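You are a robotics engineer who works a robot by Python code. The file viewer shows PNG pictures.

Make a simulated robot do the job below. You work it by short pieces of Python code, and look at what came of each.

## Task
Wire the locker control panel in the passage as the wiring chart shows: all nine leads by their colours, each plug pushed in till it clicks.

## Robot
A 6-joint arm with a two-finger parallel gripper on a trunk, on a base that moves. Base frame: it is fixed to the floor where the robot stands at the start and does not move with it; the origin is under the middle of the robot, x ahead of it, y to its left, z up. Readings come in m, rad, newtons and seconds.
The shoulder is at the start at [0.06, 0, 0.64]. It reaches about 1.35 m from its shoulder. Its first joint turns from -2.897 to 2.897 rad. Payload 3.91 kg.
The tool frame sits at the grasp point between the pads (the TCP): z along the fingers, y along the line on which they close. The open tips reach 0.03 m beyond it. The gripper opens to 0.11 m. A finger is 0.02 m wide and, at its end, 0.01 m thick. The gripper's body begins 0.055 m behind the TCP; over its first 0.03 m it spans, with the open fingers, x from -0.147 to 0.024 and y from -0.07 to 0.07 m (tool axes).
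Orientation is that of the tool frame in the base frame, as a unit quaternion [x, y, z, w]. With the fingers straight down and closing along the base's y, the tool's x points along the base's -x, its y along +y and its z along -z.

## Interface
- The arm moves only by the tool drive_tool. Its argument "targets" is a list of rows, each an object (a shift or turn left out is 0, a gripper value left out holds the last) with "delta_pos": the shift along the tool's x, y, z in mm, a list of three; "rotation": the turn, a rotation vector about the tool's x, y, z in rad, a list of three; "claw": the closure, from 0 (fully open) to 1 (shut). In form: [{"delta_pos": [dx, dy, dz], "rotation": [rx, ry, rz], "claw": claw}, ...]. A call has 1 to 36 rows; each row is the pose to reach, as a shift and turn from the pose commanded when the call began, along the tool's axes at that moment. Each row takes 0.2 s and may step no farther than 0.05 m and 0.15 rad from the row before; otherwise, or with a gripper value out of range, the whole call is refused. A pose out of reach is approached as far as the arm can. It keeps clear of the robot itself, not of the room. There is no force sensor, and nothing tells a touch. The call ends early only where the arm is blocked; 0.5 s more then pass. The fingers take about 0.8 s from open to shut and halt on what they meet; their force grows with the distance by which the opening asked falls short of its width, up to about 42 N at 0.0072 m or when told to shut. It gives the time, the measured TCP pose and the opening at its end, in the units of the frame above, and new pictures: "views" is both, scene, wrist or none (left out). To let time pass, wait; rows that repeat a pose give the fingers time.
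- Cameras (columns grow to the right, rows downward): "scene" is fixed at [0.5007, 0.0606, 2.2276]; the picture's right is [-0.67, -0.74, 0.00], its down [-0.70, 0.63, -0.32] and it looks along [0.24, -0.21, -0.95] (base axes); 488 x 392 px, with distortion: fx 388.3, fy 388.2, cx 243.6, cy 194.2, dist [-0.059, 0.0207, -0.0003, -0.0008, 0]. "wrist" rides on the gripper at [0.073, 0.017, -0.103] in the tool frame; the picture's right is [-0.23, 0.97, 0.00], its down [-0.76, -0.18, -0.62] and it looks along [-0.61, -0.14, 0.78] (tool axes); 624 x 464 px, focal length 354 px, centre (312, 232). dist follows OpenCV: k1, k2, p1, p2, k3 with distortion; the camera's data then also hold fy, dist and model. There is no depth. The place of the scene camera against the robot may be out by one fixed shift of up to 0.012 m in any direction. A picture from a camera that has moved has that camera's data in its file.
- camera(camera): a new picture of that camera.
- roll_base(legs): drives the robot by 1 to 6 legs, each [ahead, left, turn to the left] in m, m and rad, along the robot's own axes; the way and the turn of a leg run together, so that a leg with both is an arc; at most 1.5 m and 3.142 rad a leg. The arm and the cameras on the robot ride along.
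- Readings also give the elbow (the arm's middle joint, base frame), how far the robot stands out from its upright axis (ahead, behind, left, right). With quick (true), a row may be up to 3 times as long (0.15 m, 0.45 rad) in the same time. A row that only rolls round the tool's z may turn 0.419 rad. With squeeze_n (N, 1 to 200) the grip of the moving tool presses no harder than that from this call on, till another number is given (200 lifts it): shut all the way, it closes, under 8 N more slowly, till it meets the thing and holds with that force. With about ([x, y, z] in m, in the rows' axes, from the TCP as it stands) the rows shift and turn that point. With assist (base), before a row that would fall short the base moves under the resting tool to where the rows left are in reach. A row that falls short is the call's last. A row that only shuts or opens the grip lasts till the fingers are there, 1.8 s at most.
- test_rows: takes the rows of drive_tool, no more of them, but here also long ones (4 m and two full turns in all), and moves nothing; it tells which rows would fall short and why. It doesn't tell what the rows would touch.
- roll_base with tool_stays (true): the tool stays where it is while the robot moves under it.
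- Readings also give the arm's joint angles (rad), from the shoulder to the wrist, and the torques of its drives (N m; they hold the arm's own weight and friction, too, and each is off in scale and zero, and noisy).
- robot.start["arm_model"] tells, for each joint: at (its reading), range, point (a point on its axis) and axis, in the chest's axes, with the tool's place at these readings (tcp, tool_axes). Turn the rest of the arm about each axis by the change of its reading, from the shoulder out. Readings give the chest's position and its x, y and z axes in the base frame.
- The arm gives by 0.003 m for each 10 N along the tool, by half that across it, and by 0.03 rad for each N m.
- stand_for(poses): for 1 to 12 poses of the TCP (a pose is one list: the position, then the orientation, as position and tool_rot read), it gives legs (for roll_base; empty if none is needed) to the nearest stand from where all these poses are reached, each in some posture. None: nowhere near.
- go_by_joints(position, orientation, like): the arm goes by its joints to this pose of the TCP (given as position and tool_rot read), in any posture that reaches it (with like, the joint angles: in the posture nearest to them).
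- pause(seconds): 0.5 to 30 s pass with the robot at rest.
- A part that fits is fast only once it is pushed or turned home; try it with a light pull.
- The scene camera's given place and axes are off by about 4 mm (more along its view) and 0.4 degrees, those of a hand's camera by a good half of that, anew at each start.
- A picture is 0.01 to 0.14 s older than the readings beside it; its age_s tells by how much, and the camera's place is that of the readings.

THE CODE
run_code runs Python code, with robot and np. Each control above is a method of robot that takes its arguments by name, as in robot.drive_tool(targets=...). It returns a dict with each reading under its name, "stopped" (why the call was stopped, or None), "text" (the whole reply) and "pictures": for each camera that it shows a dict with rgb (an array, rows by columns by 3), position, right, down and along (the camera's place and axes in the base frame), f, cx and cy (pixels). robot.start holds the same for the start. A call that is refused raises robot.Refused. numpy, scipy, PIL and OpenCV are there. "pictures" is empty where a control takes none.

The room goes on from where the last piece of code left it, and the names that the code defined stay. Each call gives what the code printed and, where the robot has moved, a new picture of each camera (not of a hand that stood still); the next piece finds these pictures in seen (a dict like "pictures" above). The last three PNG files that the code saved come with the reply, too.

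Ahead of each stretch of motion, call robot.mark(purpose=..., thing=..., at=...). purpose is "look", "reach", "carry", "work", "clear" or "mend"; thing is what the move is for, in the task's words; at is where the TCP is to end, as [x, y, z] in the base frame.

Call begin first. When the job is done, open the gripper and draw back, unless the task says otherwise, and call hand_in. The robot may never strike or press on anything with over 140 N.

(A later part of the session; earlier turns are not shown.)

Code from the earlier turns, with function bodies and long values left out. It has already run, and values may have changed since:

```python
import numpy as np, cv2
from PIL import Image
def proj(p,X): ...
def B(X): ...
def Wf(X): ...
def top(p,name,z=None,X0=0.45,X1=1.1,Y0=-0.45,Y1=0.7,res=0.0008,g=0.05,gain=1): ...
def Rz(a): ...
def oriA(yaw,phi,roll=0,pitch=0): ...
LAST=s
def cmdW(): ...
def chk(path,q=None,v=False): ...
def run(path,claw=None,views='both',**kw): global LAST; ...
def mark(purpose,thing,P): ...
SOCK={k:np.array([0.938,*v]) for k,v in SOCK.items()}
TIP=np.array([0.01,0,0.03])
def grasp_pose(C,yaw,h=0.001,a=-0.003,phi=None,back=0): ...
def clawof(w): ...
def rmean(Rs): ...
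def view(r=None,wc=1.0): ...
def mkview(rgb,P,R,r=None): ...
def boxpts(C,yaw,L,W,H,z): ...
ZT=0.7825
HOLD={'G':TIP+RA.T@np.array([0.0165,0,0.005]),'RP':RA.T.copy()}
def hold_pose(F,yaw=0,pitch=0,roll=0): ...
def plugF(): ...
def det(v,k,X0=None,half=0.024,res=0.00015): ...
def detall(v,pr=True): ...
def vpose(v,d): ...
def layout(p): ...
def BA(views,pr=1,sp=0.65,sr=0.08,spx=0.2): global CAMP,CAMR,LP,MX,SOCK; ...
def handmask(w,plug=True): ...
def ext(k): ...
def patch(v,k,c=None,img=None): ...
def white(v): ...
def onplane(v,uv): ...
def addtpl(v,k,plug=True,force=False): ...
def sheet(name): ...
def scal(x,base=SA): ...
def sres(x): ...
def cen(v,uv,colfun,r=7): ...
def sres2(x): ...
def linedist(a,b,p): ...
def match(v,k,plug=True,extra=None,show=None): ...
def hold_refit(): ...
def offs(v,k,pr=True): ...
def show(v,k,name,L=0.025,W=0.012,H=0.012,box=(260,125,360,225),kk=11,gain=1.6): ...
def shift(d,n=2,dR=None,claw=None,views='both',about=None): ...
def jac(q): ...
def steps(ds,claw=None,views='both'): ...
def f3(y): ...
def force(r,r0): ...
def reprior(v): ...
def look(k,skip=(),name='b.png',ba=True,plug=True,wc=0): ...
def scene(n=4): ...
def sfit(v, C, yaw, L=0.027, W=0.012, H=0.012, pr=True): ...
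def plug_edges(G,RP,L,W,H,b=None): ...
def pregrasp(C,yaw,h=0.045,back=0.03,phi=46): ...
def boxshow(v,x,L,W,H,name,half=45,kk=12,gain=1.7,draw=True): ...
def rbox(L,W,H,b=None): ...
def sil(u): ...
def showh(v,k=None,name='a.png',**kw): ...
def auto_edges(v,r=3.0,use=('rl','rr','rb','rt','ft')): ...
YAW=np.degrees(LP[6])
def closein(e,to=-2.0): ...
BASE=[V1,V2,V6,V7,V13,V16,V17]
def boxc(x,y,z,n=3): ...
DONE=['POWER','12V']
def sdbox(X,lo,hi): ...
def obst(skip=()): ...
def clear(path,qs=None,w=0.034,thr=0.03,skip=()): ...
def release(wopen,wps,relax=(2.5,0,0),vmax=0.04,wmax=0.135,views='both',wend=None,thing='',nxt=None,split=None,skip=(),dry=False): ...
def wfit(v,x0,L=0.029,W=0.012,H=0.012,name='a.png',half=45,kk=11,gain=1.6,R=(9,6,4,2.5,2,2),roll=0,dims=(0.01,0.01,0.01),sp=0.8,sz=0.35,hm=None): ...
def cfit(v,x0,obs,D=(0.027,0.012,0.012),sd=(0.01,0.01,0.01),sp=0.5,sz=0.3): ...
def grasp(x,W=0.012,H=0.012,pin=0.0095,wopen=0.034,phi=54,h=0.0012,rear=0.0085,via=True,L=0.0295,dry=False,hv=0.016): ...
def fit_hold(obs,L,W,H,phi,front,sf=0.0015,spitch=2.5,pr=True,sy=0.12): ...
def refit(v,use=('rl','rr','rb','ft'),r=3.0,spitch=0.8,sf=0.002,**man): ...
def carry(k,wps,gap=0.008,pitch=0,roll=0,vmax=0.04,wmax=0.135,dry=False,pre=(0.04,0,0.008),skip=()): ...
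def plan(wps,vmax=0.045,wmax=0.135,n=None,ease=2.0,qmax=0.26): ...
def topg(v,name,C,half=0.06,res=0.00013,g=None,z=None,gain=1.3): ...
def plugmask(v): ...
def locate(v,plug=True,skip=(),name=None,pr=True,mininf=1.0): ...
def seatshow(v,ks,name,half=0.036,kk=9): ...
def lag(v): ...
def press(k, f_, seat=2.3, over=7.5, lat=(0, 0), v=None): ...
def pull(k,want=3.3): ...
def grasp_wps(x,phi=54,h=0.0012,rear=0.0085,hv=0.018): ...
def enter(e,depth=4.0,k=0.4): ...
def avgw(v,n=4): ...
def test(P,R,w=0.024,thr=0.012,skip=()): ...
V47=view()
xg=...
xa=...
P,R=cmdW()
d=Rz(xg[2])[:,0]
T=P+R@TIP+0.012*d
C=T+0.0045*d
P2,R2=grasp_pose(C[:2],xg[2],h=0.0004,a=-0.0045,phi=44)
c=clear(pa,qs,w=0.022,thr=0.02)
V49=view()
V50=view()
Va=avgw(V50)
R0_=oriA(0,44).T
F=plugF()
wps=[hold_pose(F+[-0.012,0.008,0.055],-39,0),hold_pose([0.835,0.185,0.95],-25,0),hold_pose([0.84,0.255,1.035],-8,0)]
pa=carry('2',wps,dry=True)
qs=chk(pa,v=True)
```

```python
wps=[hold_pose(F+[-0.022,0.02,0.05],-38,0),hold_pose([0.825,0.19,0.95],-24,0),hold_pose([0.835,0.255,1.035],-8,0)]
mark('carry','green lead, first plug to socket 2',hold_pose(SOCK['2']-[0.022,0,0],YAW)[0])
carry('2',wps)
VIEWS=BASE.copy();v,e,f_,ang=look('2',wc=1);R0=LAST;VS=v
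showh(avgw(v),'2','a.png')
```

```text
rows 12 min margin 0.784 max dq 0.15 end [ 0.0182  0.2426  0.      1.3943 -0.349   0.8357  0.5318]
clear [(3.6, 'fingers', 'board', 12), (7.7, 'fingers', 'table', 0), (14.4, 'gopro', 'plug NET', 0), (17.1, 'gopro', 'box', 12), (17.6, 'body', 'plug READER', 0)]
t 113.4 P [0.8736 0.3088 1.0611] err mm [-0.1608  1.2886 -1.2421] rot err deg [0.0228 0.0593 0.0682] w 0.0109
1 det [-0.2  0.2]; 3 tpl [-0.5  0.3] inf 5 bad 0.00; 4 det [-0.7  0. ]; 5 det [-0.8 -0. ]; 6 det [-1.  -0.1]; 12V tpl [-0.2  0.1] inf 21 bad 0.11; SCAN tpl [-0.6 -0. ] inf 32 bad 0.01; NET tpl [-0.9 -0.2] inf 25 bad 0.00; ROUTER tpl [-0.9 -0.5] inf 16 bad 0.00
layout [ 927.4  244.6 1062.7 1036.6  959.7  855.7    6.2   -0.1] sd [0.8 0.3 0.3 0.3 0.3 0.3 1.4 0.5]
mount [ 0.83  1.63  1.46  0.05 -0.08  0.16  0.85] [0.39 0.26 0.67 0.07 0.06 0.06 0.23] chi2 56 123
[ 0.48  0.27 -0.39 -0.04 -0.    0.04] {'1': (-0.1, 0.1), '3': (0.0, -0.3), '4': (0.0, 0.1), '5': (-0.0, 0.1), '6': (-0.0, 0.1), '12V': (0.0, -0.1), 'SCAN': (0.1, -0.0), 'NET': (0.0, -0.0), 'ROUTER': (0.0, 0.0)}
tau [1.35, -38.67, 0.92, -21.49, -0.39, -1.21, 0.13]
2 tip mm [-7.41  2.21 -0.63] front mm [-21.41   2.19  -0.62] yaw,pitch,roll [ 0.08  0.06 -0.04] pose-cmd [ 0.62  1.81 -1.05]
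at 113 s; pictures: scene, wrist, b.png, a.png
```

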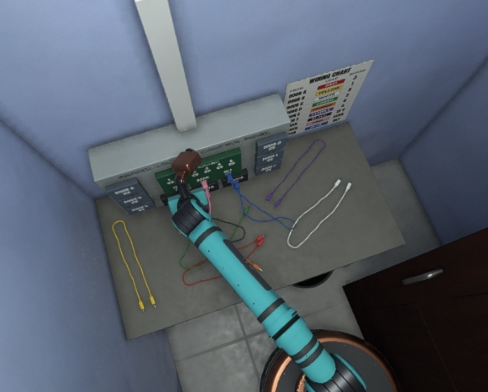

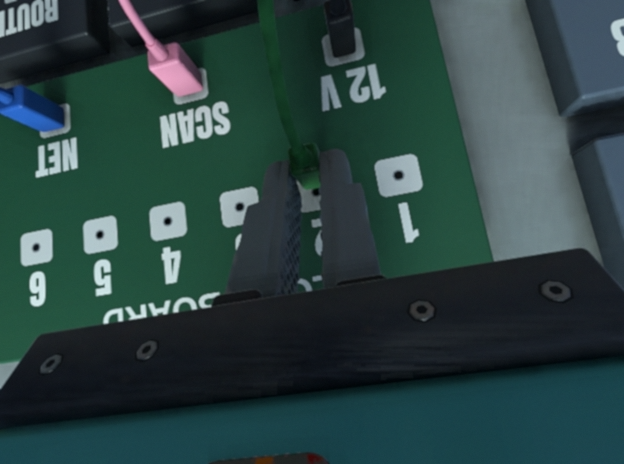

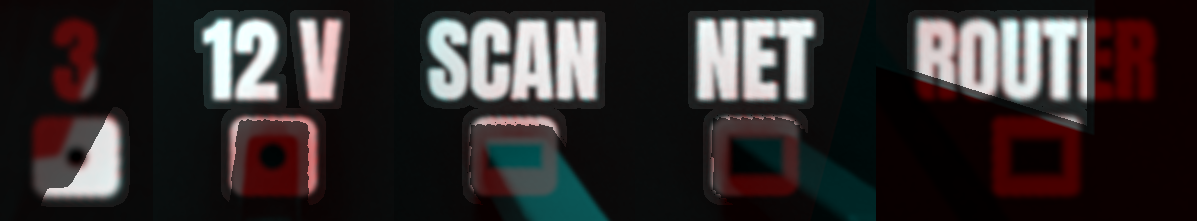

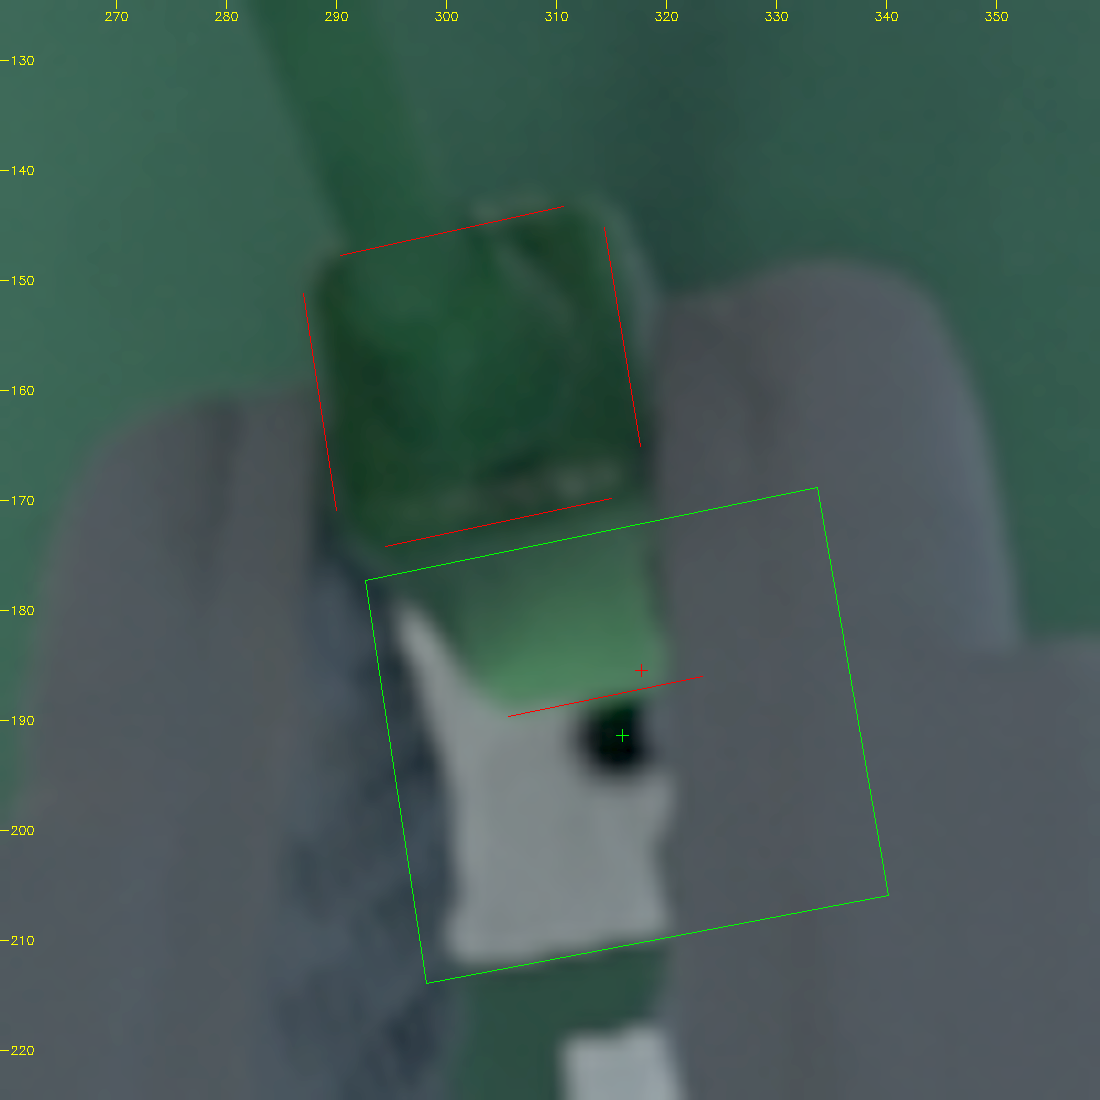

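```python
addtpl(VS,'5')
mark('work','green lead, first plug into socket 2',hold_pose(SOCK['2'],YAW)[0])
enter(e,5.5)
v,e,f_,ang=look('2',name=None);print('F',np.round(force(LAST,R0),1))
showh(avgw(v),'2','a.png')
```

```text
cmd [12.91 -1.29  0.61]
t 115.0 P [0.8845 0.3068 1.0643] err mm [-2.2089  0.5841  1.3453] rot err deg [-0.0634  0.1503 -0.0853] w 0.0109
1 det [ 0.3 -0.1]; 3 tpl [-0.3 -0. ] inf 7 bad 0.00; 4 det [-0.4 -0.2]; 5 det [-0.5 -0.2]; 6 det [-0.7 -0.3]; 12V tpl [ 0.2 -0.4] inf 17 bad 0.09; SCAN tpl [-0.3 -0.5] inf 31 bad 0.01; NET tpl [-0.8 -0.6] inf 23 bad 0.00; ROUTER tpl [-1.1 -1.5] inf 6 bad 0.00
layout [ 927.4  244.6 1062.8 1036.6  959.7  855.7    6.2   -0. ] sd [0.7 0.3 0.3 0.3 0.3 0.3 1.4 0.5]
mount [ 0.89  1.63  1.49  0.05 -0.1   0.16  0.86] [0.38 0.26 0.66 0.06 0.05 0.05 0.23] chi2 62 141
[ 0.62 -0.09 -0.19 -0.03 -0.07  0.02] {'1': (-0.2, 0.1), '3': (0.1, -0.2), '4': (0.0, 0.1), '5': (-0.1, 0.1), '6': (-0.1, 0.1), '12V': (-0.0, -0.1), 'SCAN': (0.1, -0.1), 'NET': (0.0, -0.1), 'ROUTER': (0.1, 0.1)}
tau [1.61, -37.27, 1.12, -19.63, -0.31, -1.68, 0.06]
2 tip mm [ 3.51 -0.05  1.78] front mm [-10.49  -0.04   1.78] yaw,pitch,roll [-0.04  0.02 -0.1 ] pose-cmd [-1.46  0.96  0.72]
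F [-2.2 -0.7  1.7]
at 115 s; pictures: scene, wrist, a.png
```

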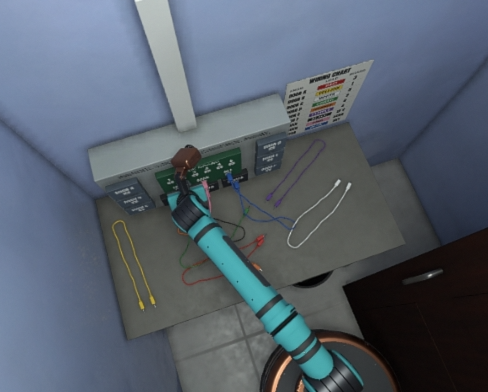

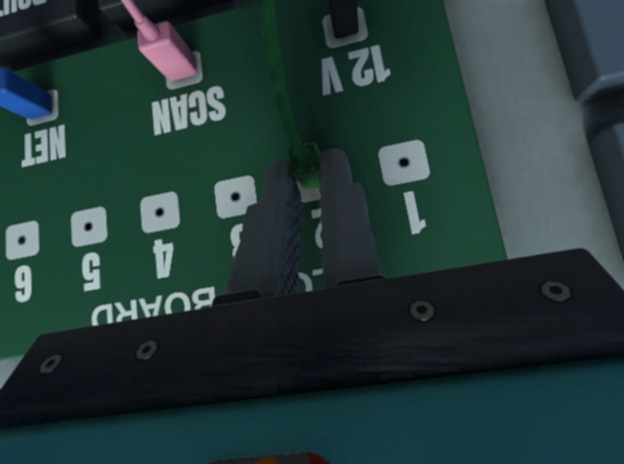

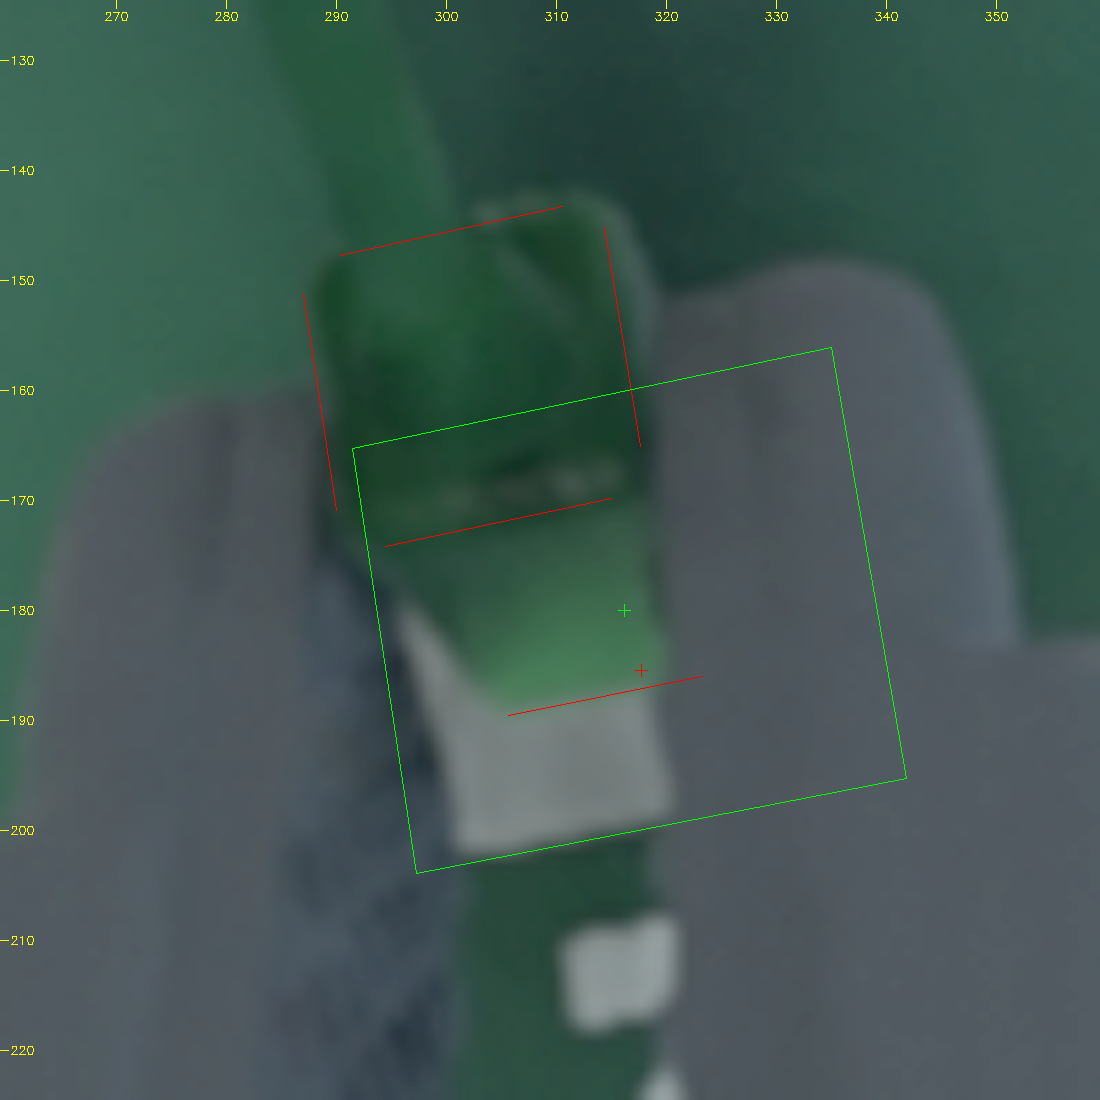

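```python
steps([(0,0.1,-0.9),(1.5,0.1,-1.0),(3.5,0.1,-1.0),(5.5,0.1,-1.0)])
v,e,f_,ang=look('2',name=None);print('F',np.round(force(LAST,R0),1))
showh(avgw(v),'2','a.png')
```

```text
t 116.0 P [0.8879 0.306  1.0645] err mm [-4.3023 -0.3566  2.5453] rot err deg [0.0007 0.1639 0.0599] w 0.0109
1 det [-0.4  0.3]; 3 tpl [-0.3  0.4] inf 7 bad 0.01; 4 det [-0.2  0.2]; 5 det [0.  0.2]; 6 det [0.2 0.2]; 12V tpl [-0.4  0.4] inf 18 bad 0.12; SCAN tpl [-0.2  0.3] inf 39 bad 0.02; NET tpl [0.1 0.2] inf 27 bad 0.01; ROUTER tpl [0.1 0.3] inf 3 bad 0.00
layout [ 927.4  244.6 1062.8 1036.7  959.7  855.7    6.1    0.1] sd [0.7 0.2 0.3 0.3 0.3 0.3 1.3 0.5]
mount [ 0.9   1.67  1.53  0.07 -0.11  0.17  0.85] [0.37 0.25 0.65 0.06 0.05 0.05 0.22] chi2 69 159
[-0.32  0.41 -0.18 -0.05 -0.06 -0.04] {'1': (-0.1, 0.1), '3': (0.0, -0.3), '4': (-0.0, 0.0), '5': (-0.0, -0.0), '6': (-0.1, 0.0), '12V': (0.1, -0.0), 'SCAN': (0.1, 0.0), 'NET': (-0.0, 0.1), 'ROUTER': (-0.1, 0.1)}
tau [3.45, -33.19, -0.1, -19.99, -0.78, -2.52, -0.01]
2 tip mm [ 5.93 -0.1   1.81] front mm [-8.07 -0.09  1.83] yaw,pitch,roll [-0.04  0.06 -0.08] pose-cmd [-4.45  0.74  1.84]
F [-9.5 -0.6  2.9]
at 116 s; pictures: scene, wrist, a.png
```

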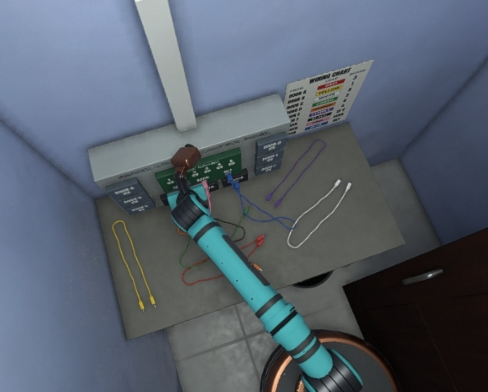

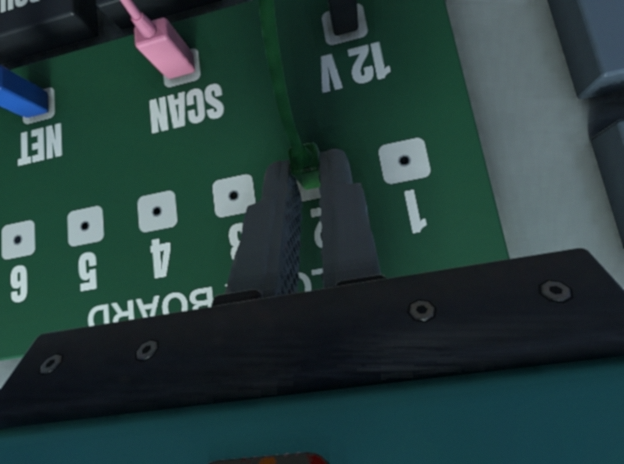

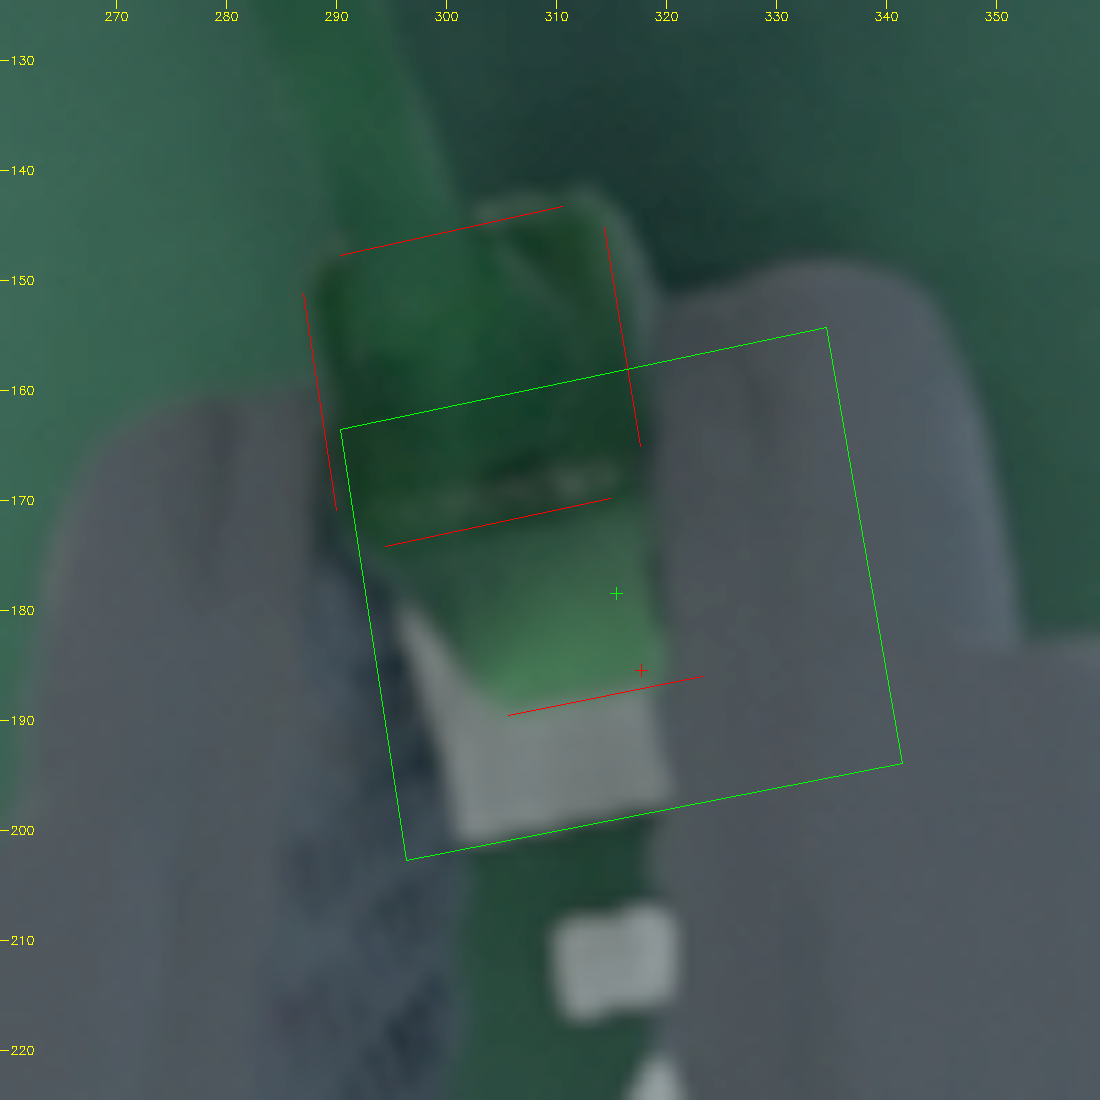

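```python
for x,vv,uv in((xg,V47,(314.5,136.5)),(np.r_[xa[:2]+0.00065*Rz(xa[2])[:2,0],xa[2]],V47,(237.5,141.7))):
    for pin in(0.008,0.010,0.012,0.014,0.016):
        print(pin,np.round(proj(vv,B(np.r_[x[:2],ZT+0.0055+0.0015]+Rz(x[2])[:,0]*(0.013+pin))),1),uv)
c=cv2.resize(V47['rgb'][160:220,115:225],None,fx=12,fy=12,interpolation=cv2.INTER_CUBIC);c=(255*(c/255.)**(1/1.5)).astype(np.uint8);Image.fromarray(c).save('a.png')
SC=scene(16);top(SC,'b.png',X0=0.57,X1=0.65,Y0=0.51,Y1=0.62,res=0.0001,g=0.01,gain=1.0)
top(SC,'c.png',X0=0.5,X1=1.0,Y0=-0.1,Y1=0.5,res=0.0005,gain=1.4)
```

```text
0.008 [314.3 132.9] (314.5, 136.5)
0.01 [314.8 134.4] (314.5, 136.5)
0.012 [315.4 135.9] (314.5, 136.5)
0.014 [315.9 137.3] (314.5, 136.5)
0.016 [316.4 138.7] (314.5, 136.5)
0.008 [236.8 139.6] (237.5, 141.7)
0.01 [237.6 141.1] (237.5, 141.7)
0.012 [238.5 142.6] (237.5, 141.7)
0.014 [239.3 144.1] (237.5, 141.7)
0.016 [240.1 145.6] (237.5, 141.7)
at 116 s; pictures: a.png, b.png, c.png
```

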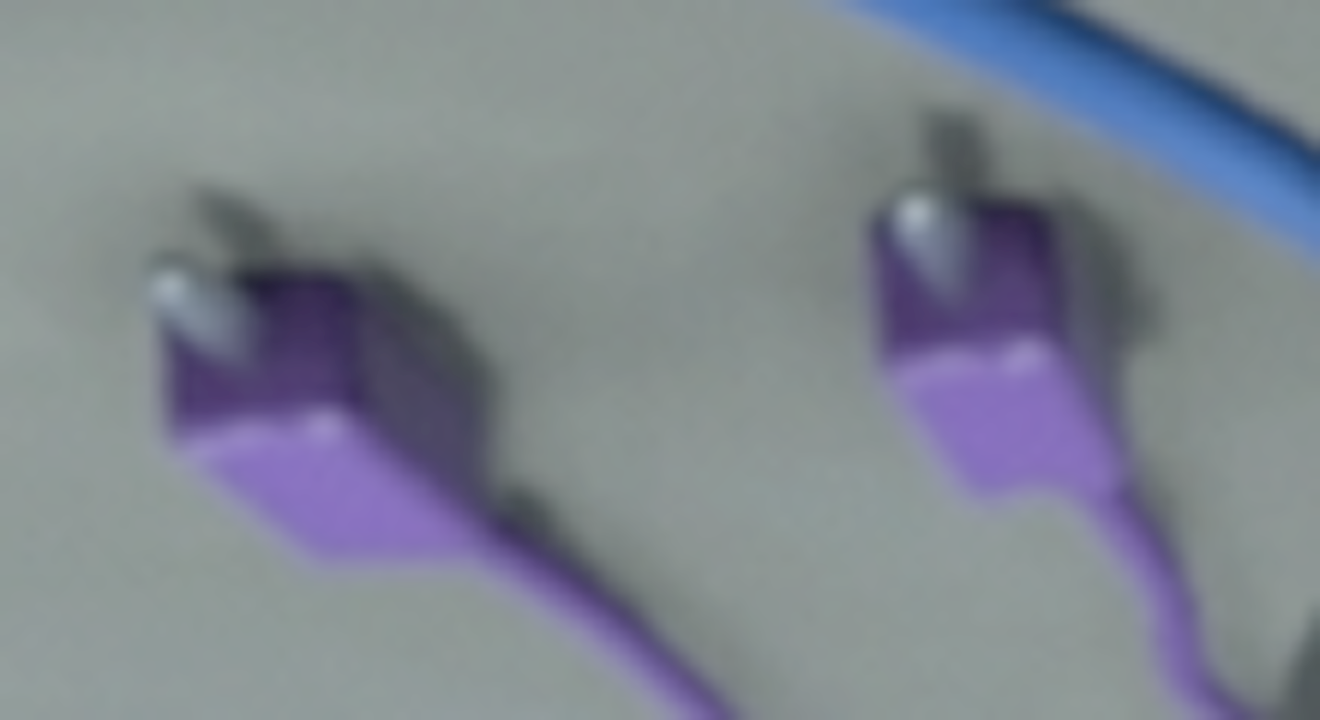

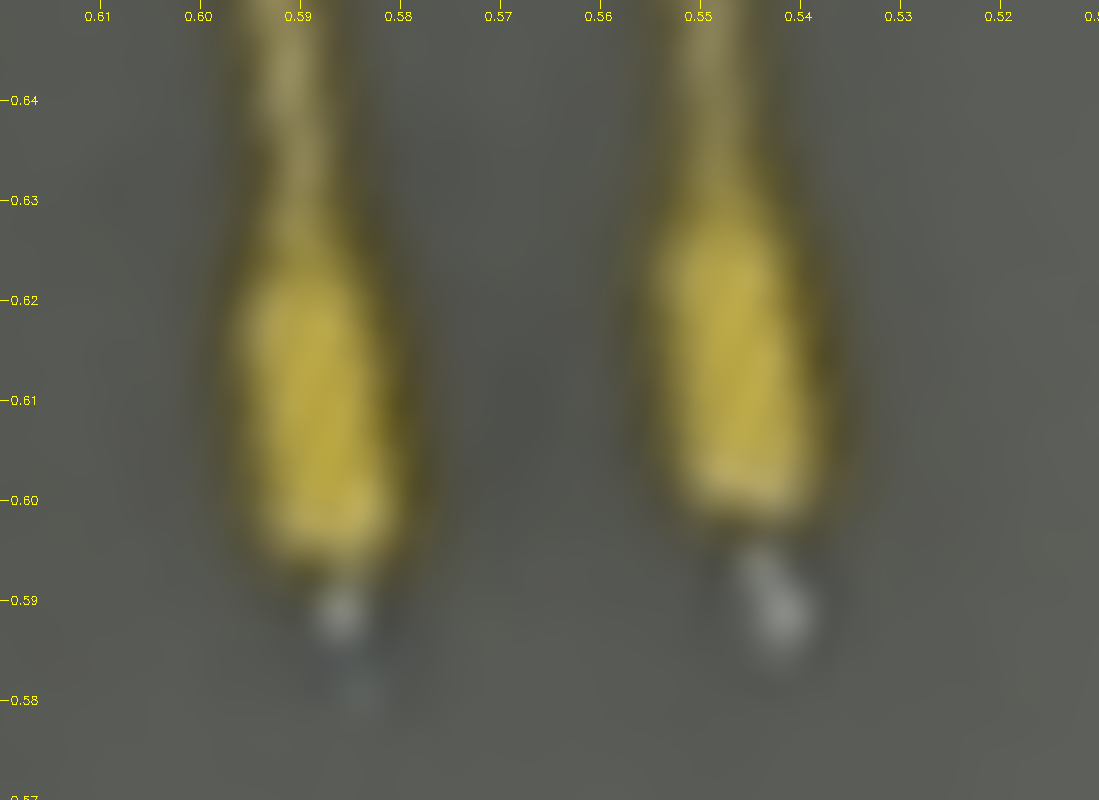

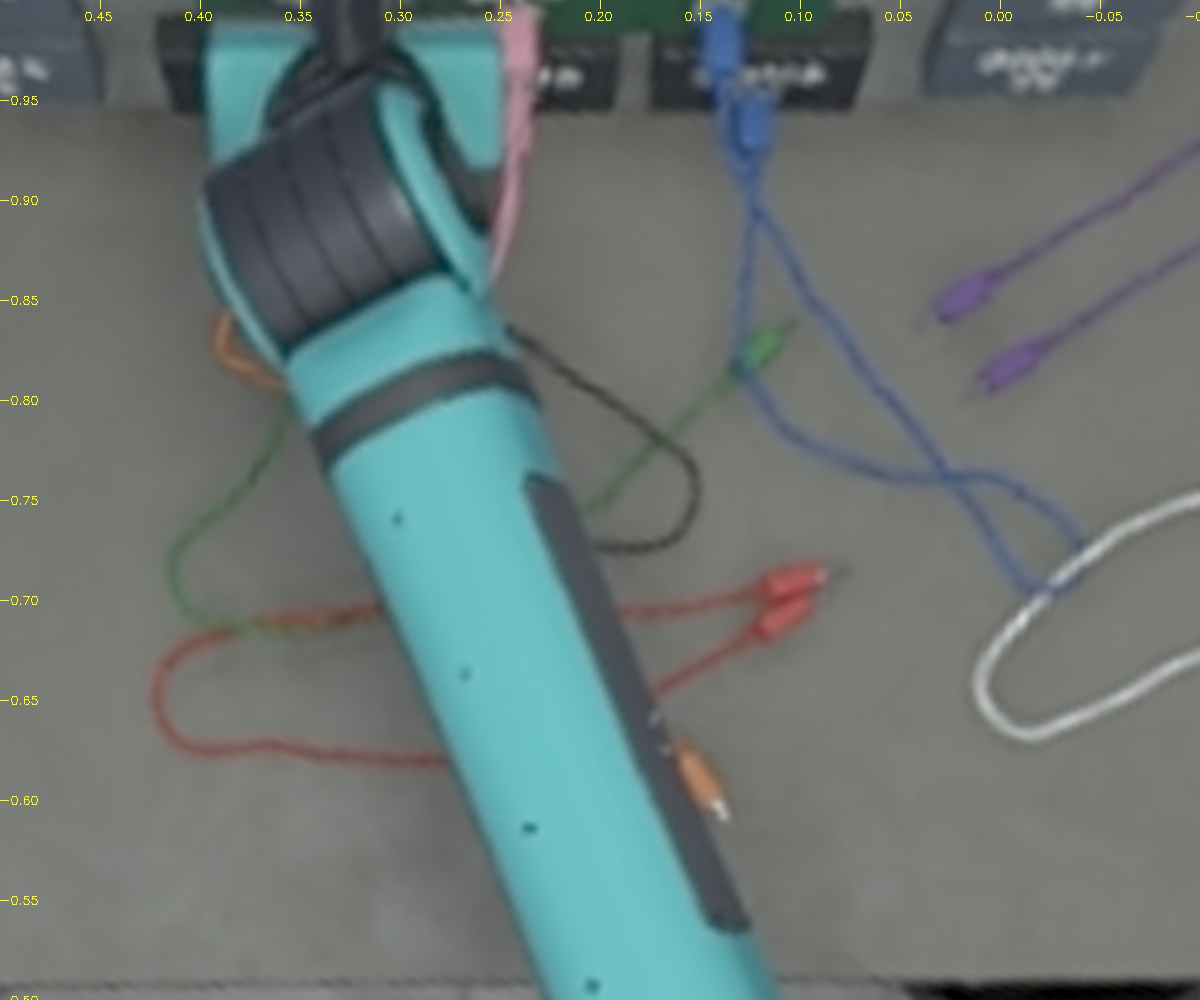

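```python
steps([(1.3,0,-0.6),(2.6,0,-0.6),(4,0,-0.6)])
v,e,f_,ang=look('2',name=None);print('F',np.round(force(LAST,R0),1))
showh(avgw(v),'2','a.png')
```

```text
t 116.8 P [0.892  0.3073 1.0636] err mm [-4.1606  0.8788  2.2453] rot err deg [-0.0117  0.4219 -0.0399] w 0.0109
1 det [ 0.8 -0.5]; 3 det [ 0.5 -0.6]; 4 det [ 0.5 -0.5]; 5 det [ 0.5 -0.5]; 6 tpl [ 0.4 -0.5] inf 13 bad 0.02; 12V tpl [ 0.6 -0.7] inf 19 bad 0.09; SCAN tpl [ 0.4 -0.7] inf 35 bad 0.03; NET tpl [ 0.1 -0.7] inf 25 bad 0.01
layout [ 927.3  244.6 1062.8 1036.7  959.7  855.7    6.3    0.1] sd [0.7 0.2 0.3 0.3 0.3 0.3 1.3 0.5]
mount [ 0.96  1.65  1.46  0.06 -0.12  0.16  0.87] [0.37 0.25 0.64 0.06 0.05 0.05 0.22] chi2 74 175
[ 0.2  -0.61  0.38  0.03 -0.05  0.  ] {'1': (-0.1, -0.0), '3': (0.2, 0.1), '4': (-0.1, 0.0), '5': (-0.1, -0.0), '6': (-0.1, 0.0), '12V': (-0.0, -0.1), 'SCAN': (0.1, 0.0), 'NET': (0.2, -0.0)}
tau [5.46, -35.05, 0.28, -21.34, -1.19, -3.19, 0.04]
2 tip mm [10.65 -0.06  1.63] front mm [-3.35 -0.06  1.72] yaw,pitch,roll [-0.01  0.37  0.04] pose-cmd [-3.71  0.76  2.49]
F [-11.6   0.6   0.8]
at 117 s; pictures: scene, wrist, a.png
```

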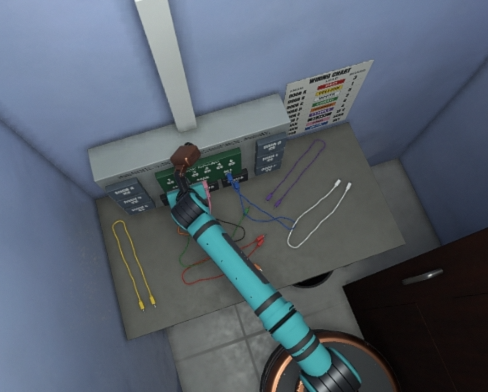

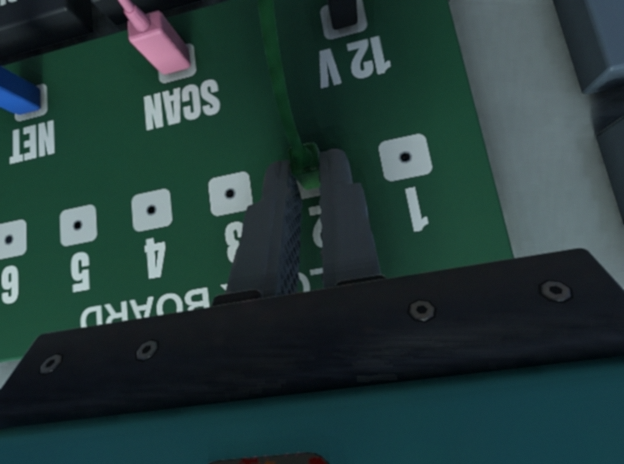

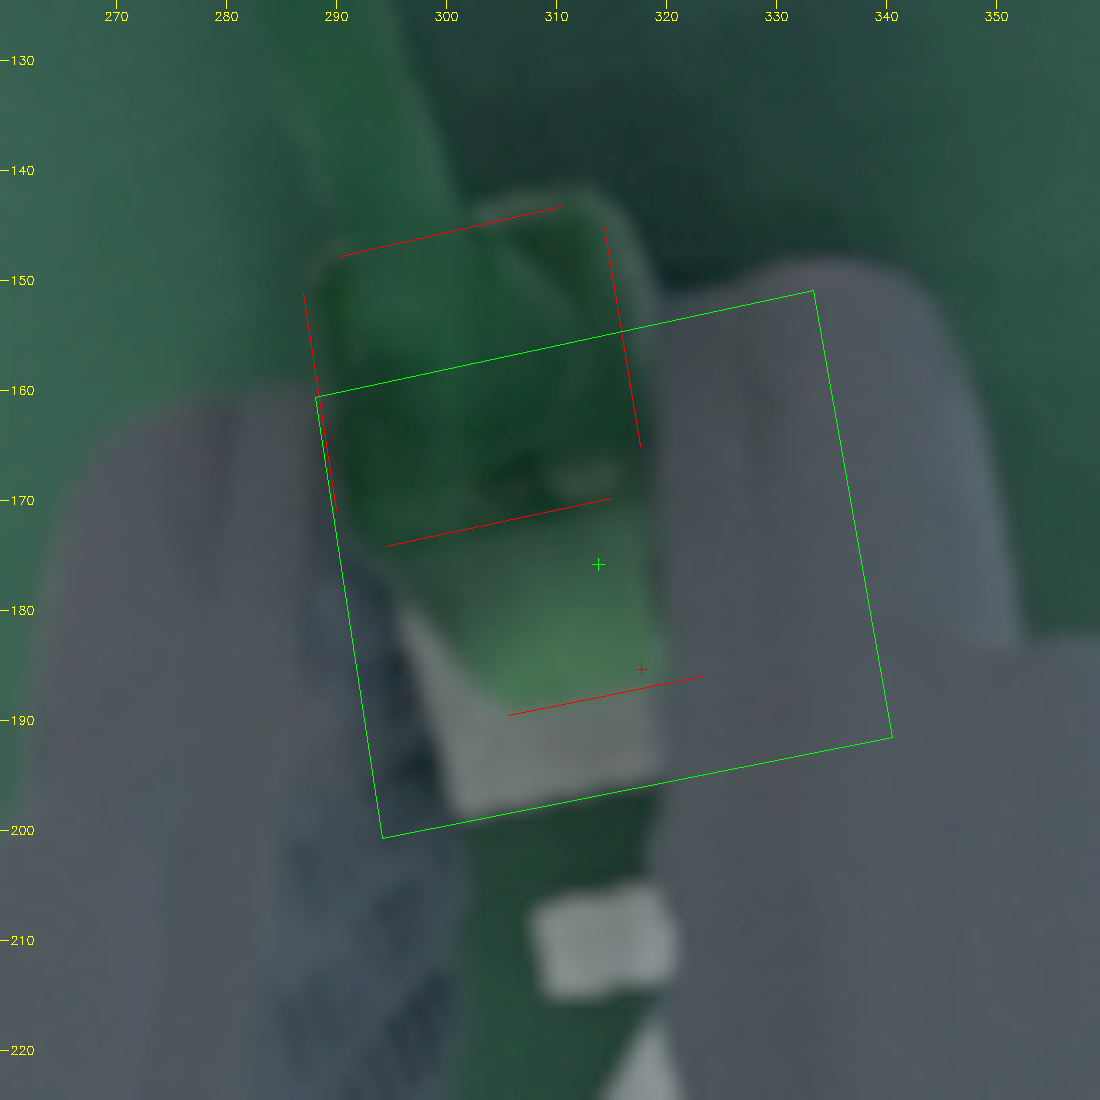

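```python
v,e,f_=press('2',f_,seat=2.0,over=7.5,lat=(-0.3,1.0))
showh(avgw(v),'2','a.png')
if f_[0]>0: 
    v2,e2,f2=pull('2')
    showh(avgw(v2),'2','b.png')
```

```text
press 9.9
t 118.0 P [0.8945 0.3074 1.0654] err mm [-11.638    1.2102   3.0453] rot err deg [-0.1555  2.1329  0.0321] w 0.0111
1 det [ 1.1 -0.1]; 3 det [ 0.8 -0.2]; 4 det [ 0.8 -0.2]; 5 det [ 0.7 -0.2]; 6 tpl [ 0.5 -0.3] inf 11 bad 0.01; 12V tpl [ 1.  -0.3] inf 20 bad 0.08; SCAN tpl [ 0.7 -0.4] inf 37 bad 0.03; NET tpl [ 0.6 -0.4] inf 27 bad 0.01; ROUTER tpl [ 0.6 -0.7] inf 3 bad 0.00
layout [ 927.3  244.7 1062.8 1036.7  959.7  855.7    6.4    0.2] sd [0.7 0.2 0.3 0.3 0.3 0.3 1.3 0.4]
mount [ 0.97  1.64  1.43  0.05 -0.12  0.16  0.88] [0.36 0.25 0.63 0.06 0.04 0.05 0.22] chi2 79 193
[ 0.28 -0.86  0.03 -0.03 -0.01 -0.  ] {'1': (-0.2, -0.0), '3': (0.1, 0.0), '4': (-0.0, -0.0), '5': (-0.1, 0.0), '6': (0.0, 0.0), '12V': (0.1, -0.1), 'SCAN': (0.1, -0.0), 'NET': (0.0, -0.0), 'ROUTER': (-0.0, 0.1)}
tau [11.32, -29.64, 0.65, -29.78, -3.21, -8.99, -0.06]
2 tip mm [12.03  0.08  1.46] front mm [-1.96  0.08  1.97] yaw,pitch,roll [-0.02  2.08 -0.16] pose-cmd [-11.56   1.32   2.66]
F [-40.3  -1.6  -5.3]
at 118 s; pictures: scene, wrist, a.png
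```

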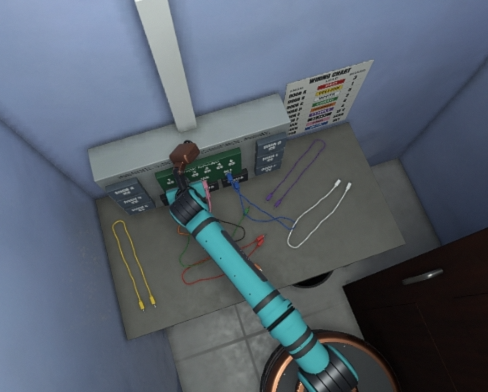

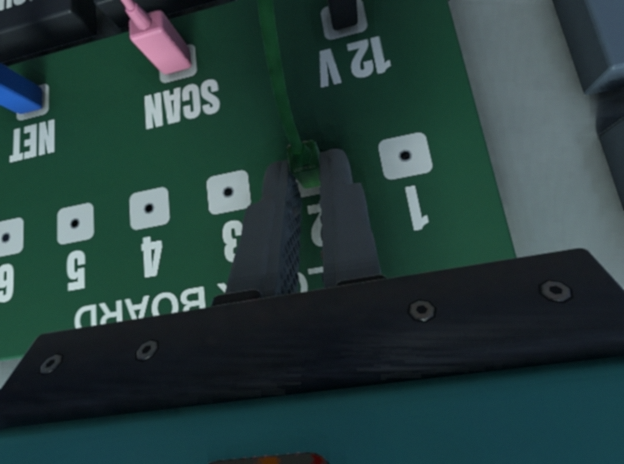

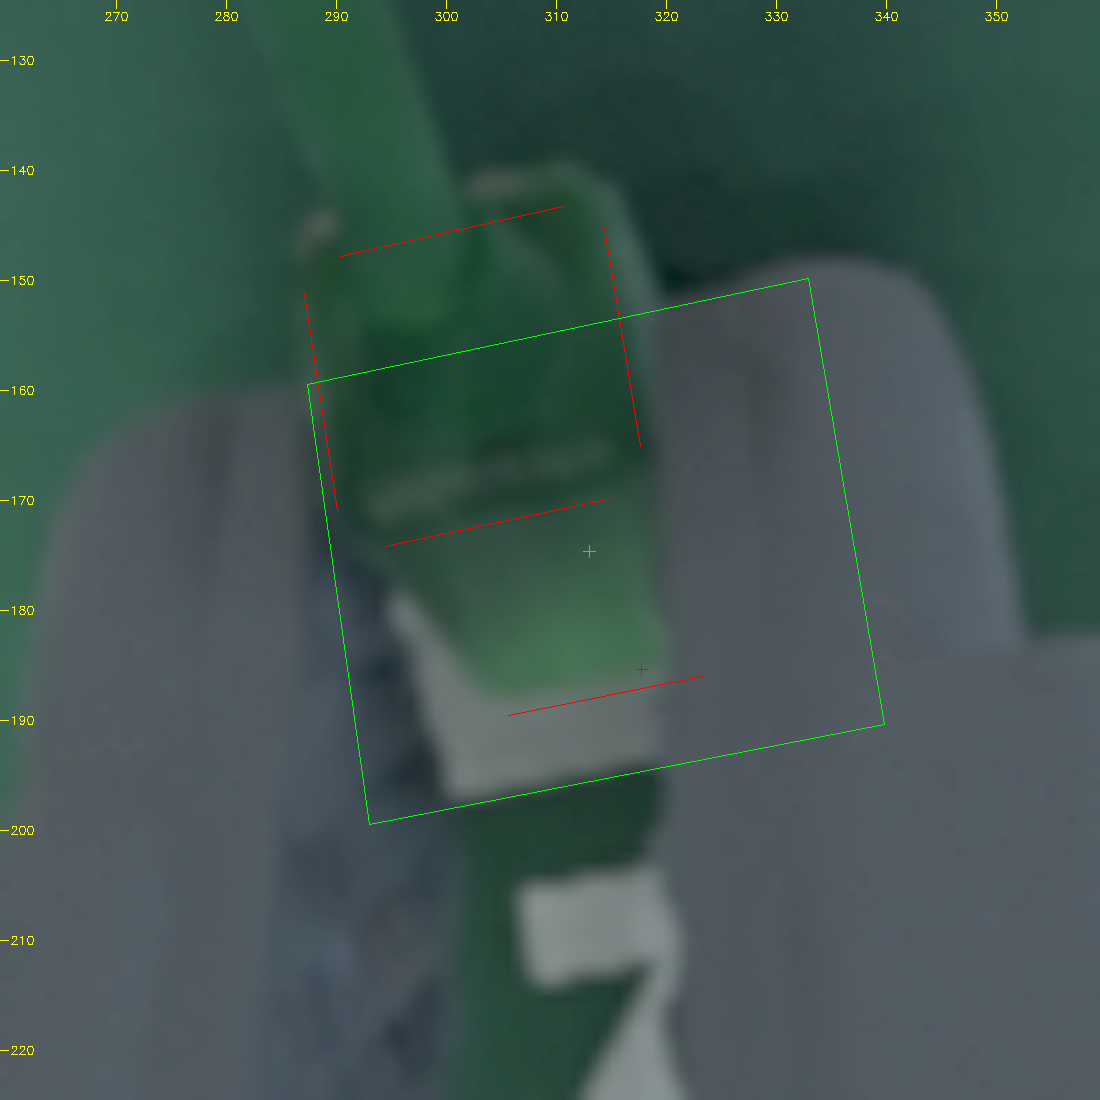

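```python
v2,e2,f2=pull('2')
showh(avgw(v2),'2','b.png')
```

```text
pull -15.3
t 119.3 P [0.8927 0.3064 1.0629] err mm [1.9559 0.3254 0.5453] rot err deg [ 0.1324 -0.6573  0.1797] w 0.0108
1 det [-0.  -0.6]; 3 det [-0.6 -0.6]; 4 det [-0.8 -0.5]; 5 det [-1.  -0.4]; 6 tpl [-1.4 -0.4] inf 10 bad 0.01; 12V tpl [-0.3 -0.7] inf 19 bad 0.09; SCAN tpl [-0.7 -0.7] inf 37 bad 0.01; NET tpl [-1.1 -0.6] inf 27 bad 0.00
layout [ 927.2  244.7 1062.8 1036.6  959.7  855.7    6.4    0.2] sd [0.7 0.2 0.3 0.3 0.3 0.3 1.3 0.4]
mount [ 0.95  1.62  1.39  0.04 -0.11  0.16  0.89] [0.36 0.25 0.63 0.06 0.04 0.05 0.22] chi2 86 209
[0.78 0.18 0.25 0.04 0.08 0.03] {'1': (-0.1, 0.1), '3': (0.2, 0.1), '4': (-0.0, 0.0), '5': (-0.0, 0.0), '6': (0.1, 0.0), '12V': (-0.0, -0.1), 'SCAN': (0.0, -0.1), 'NET': (-0.0, -0.1)}
tau [2.35, -39.77, 0.19, -15.17, 0.2, 1.8, 0.05]
2 tip mm [12.59  0.07  1.72] front mm [-1.41  0.01  1.58] yaw,pitch,roll [ 0.23 -0.58  0.17] pose-cmd [3.08 1.05 0.81]
F [12.5  4.3  5.4]
at 119 s; pictures: scene, wrist, b.png
```

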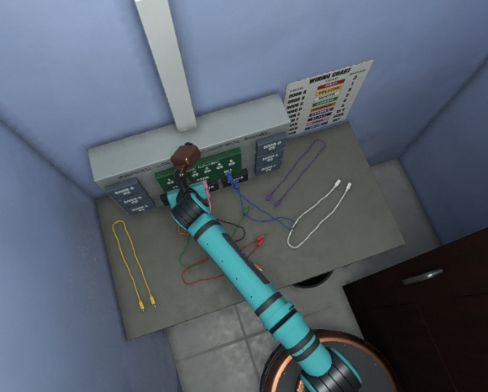

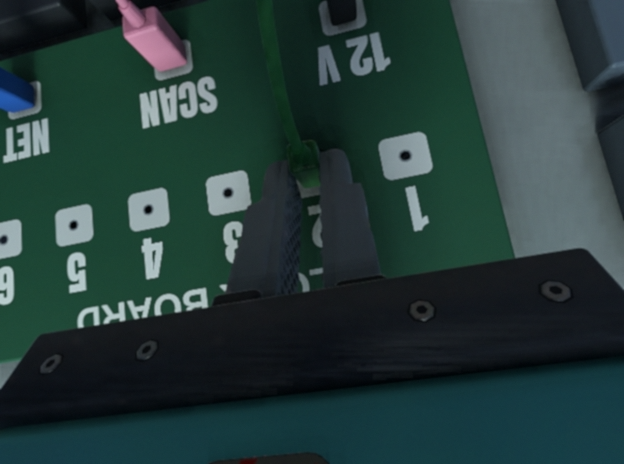

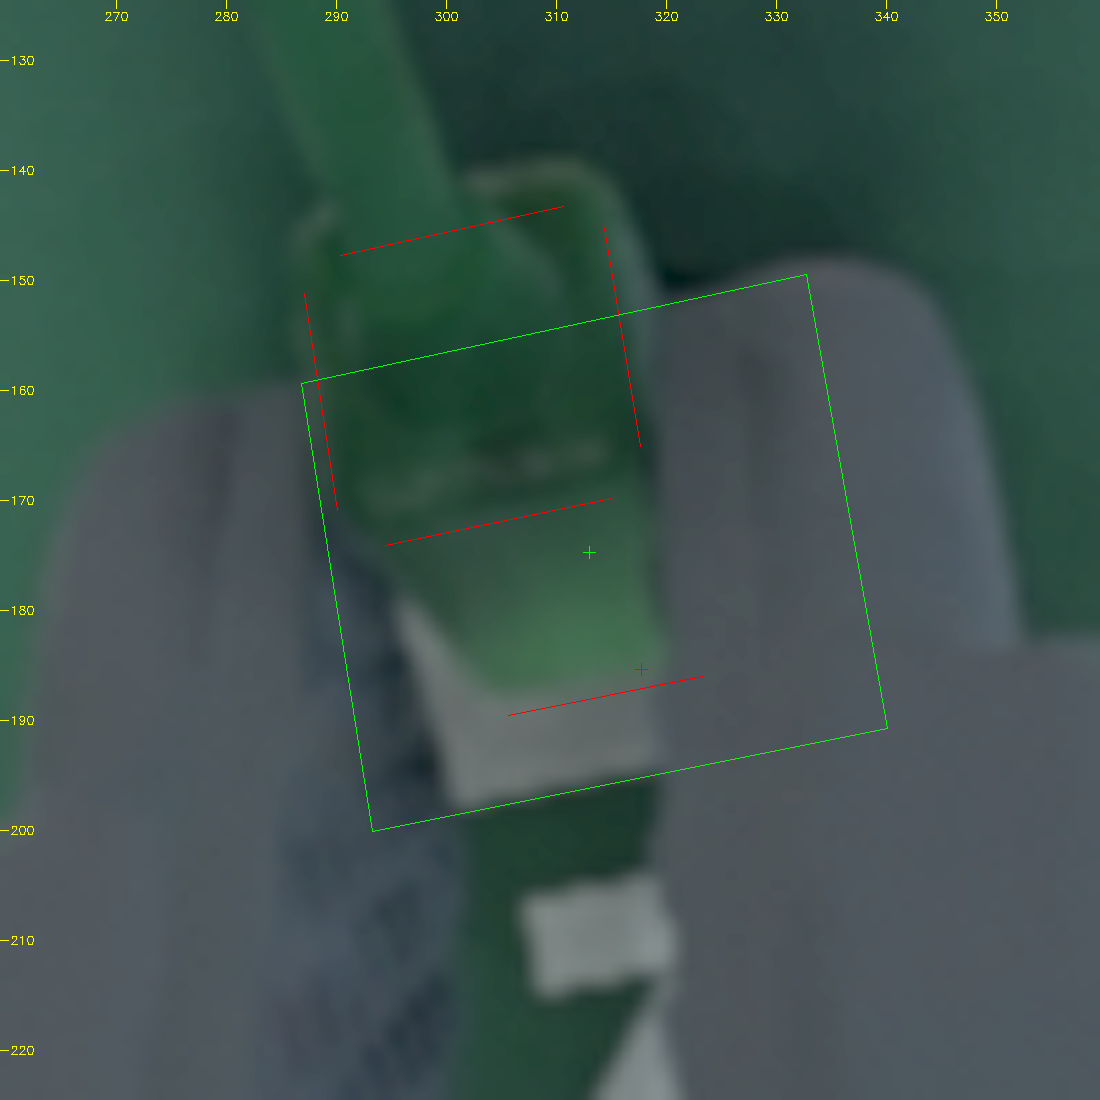

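```python
DONE.append('2');BASE.append(VS)
SC=scene(8);top(SC,'a.png',X0=0.68,X1=0.98,Y0=-0.08,Y1=0.27,res=0.0003,gain=1.5)
Cs=Wf(SC['position']);print(Cs)
im=cv2.resize(V47['rgb'],None,fx=2,fy=2,interpolation=cv2.INTER_CUBIC).copy()
for q in [(0.87,0.128),(0.84,0.129),(0.815,0.128),(0.785,0.11),(0.767,0.07),(0.762,0.03)]:
    Q=np.array([q[0],q[1],ZT+0.005])
    for h in np.arange(0,0.16,0.01):
        X=Q+(Cs-Q)*h/(Cs[2]-Q[2]);u=proj(V47,B(X))*2
        cv2.circle(im,(int(u[0]),int(u[1])),2 if round(h*100)%5 else 4,(255,255,0),-1)
Image.fromarray(im).save('b.png')
```

```text
[0.4314 0.2582 2.2245]
at 119 s; pictures: a.png, b.png
```

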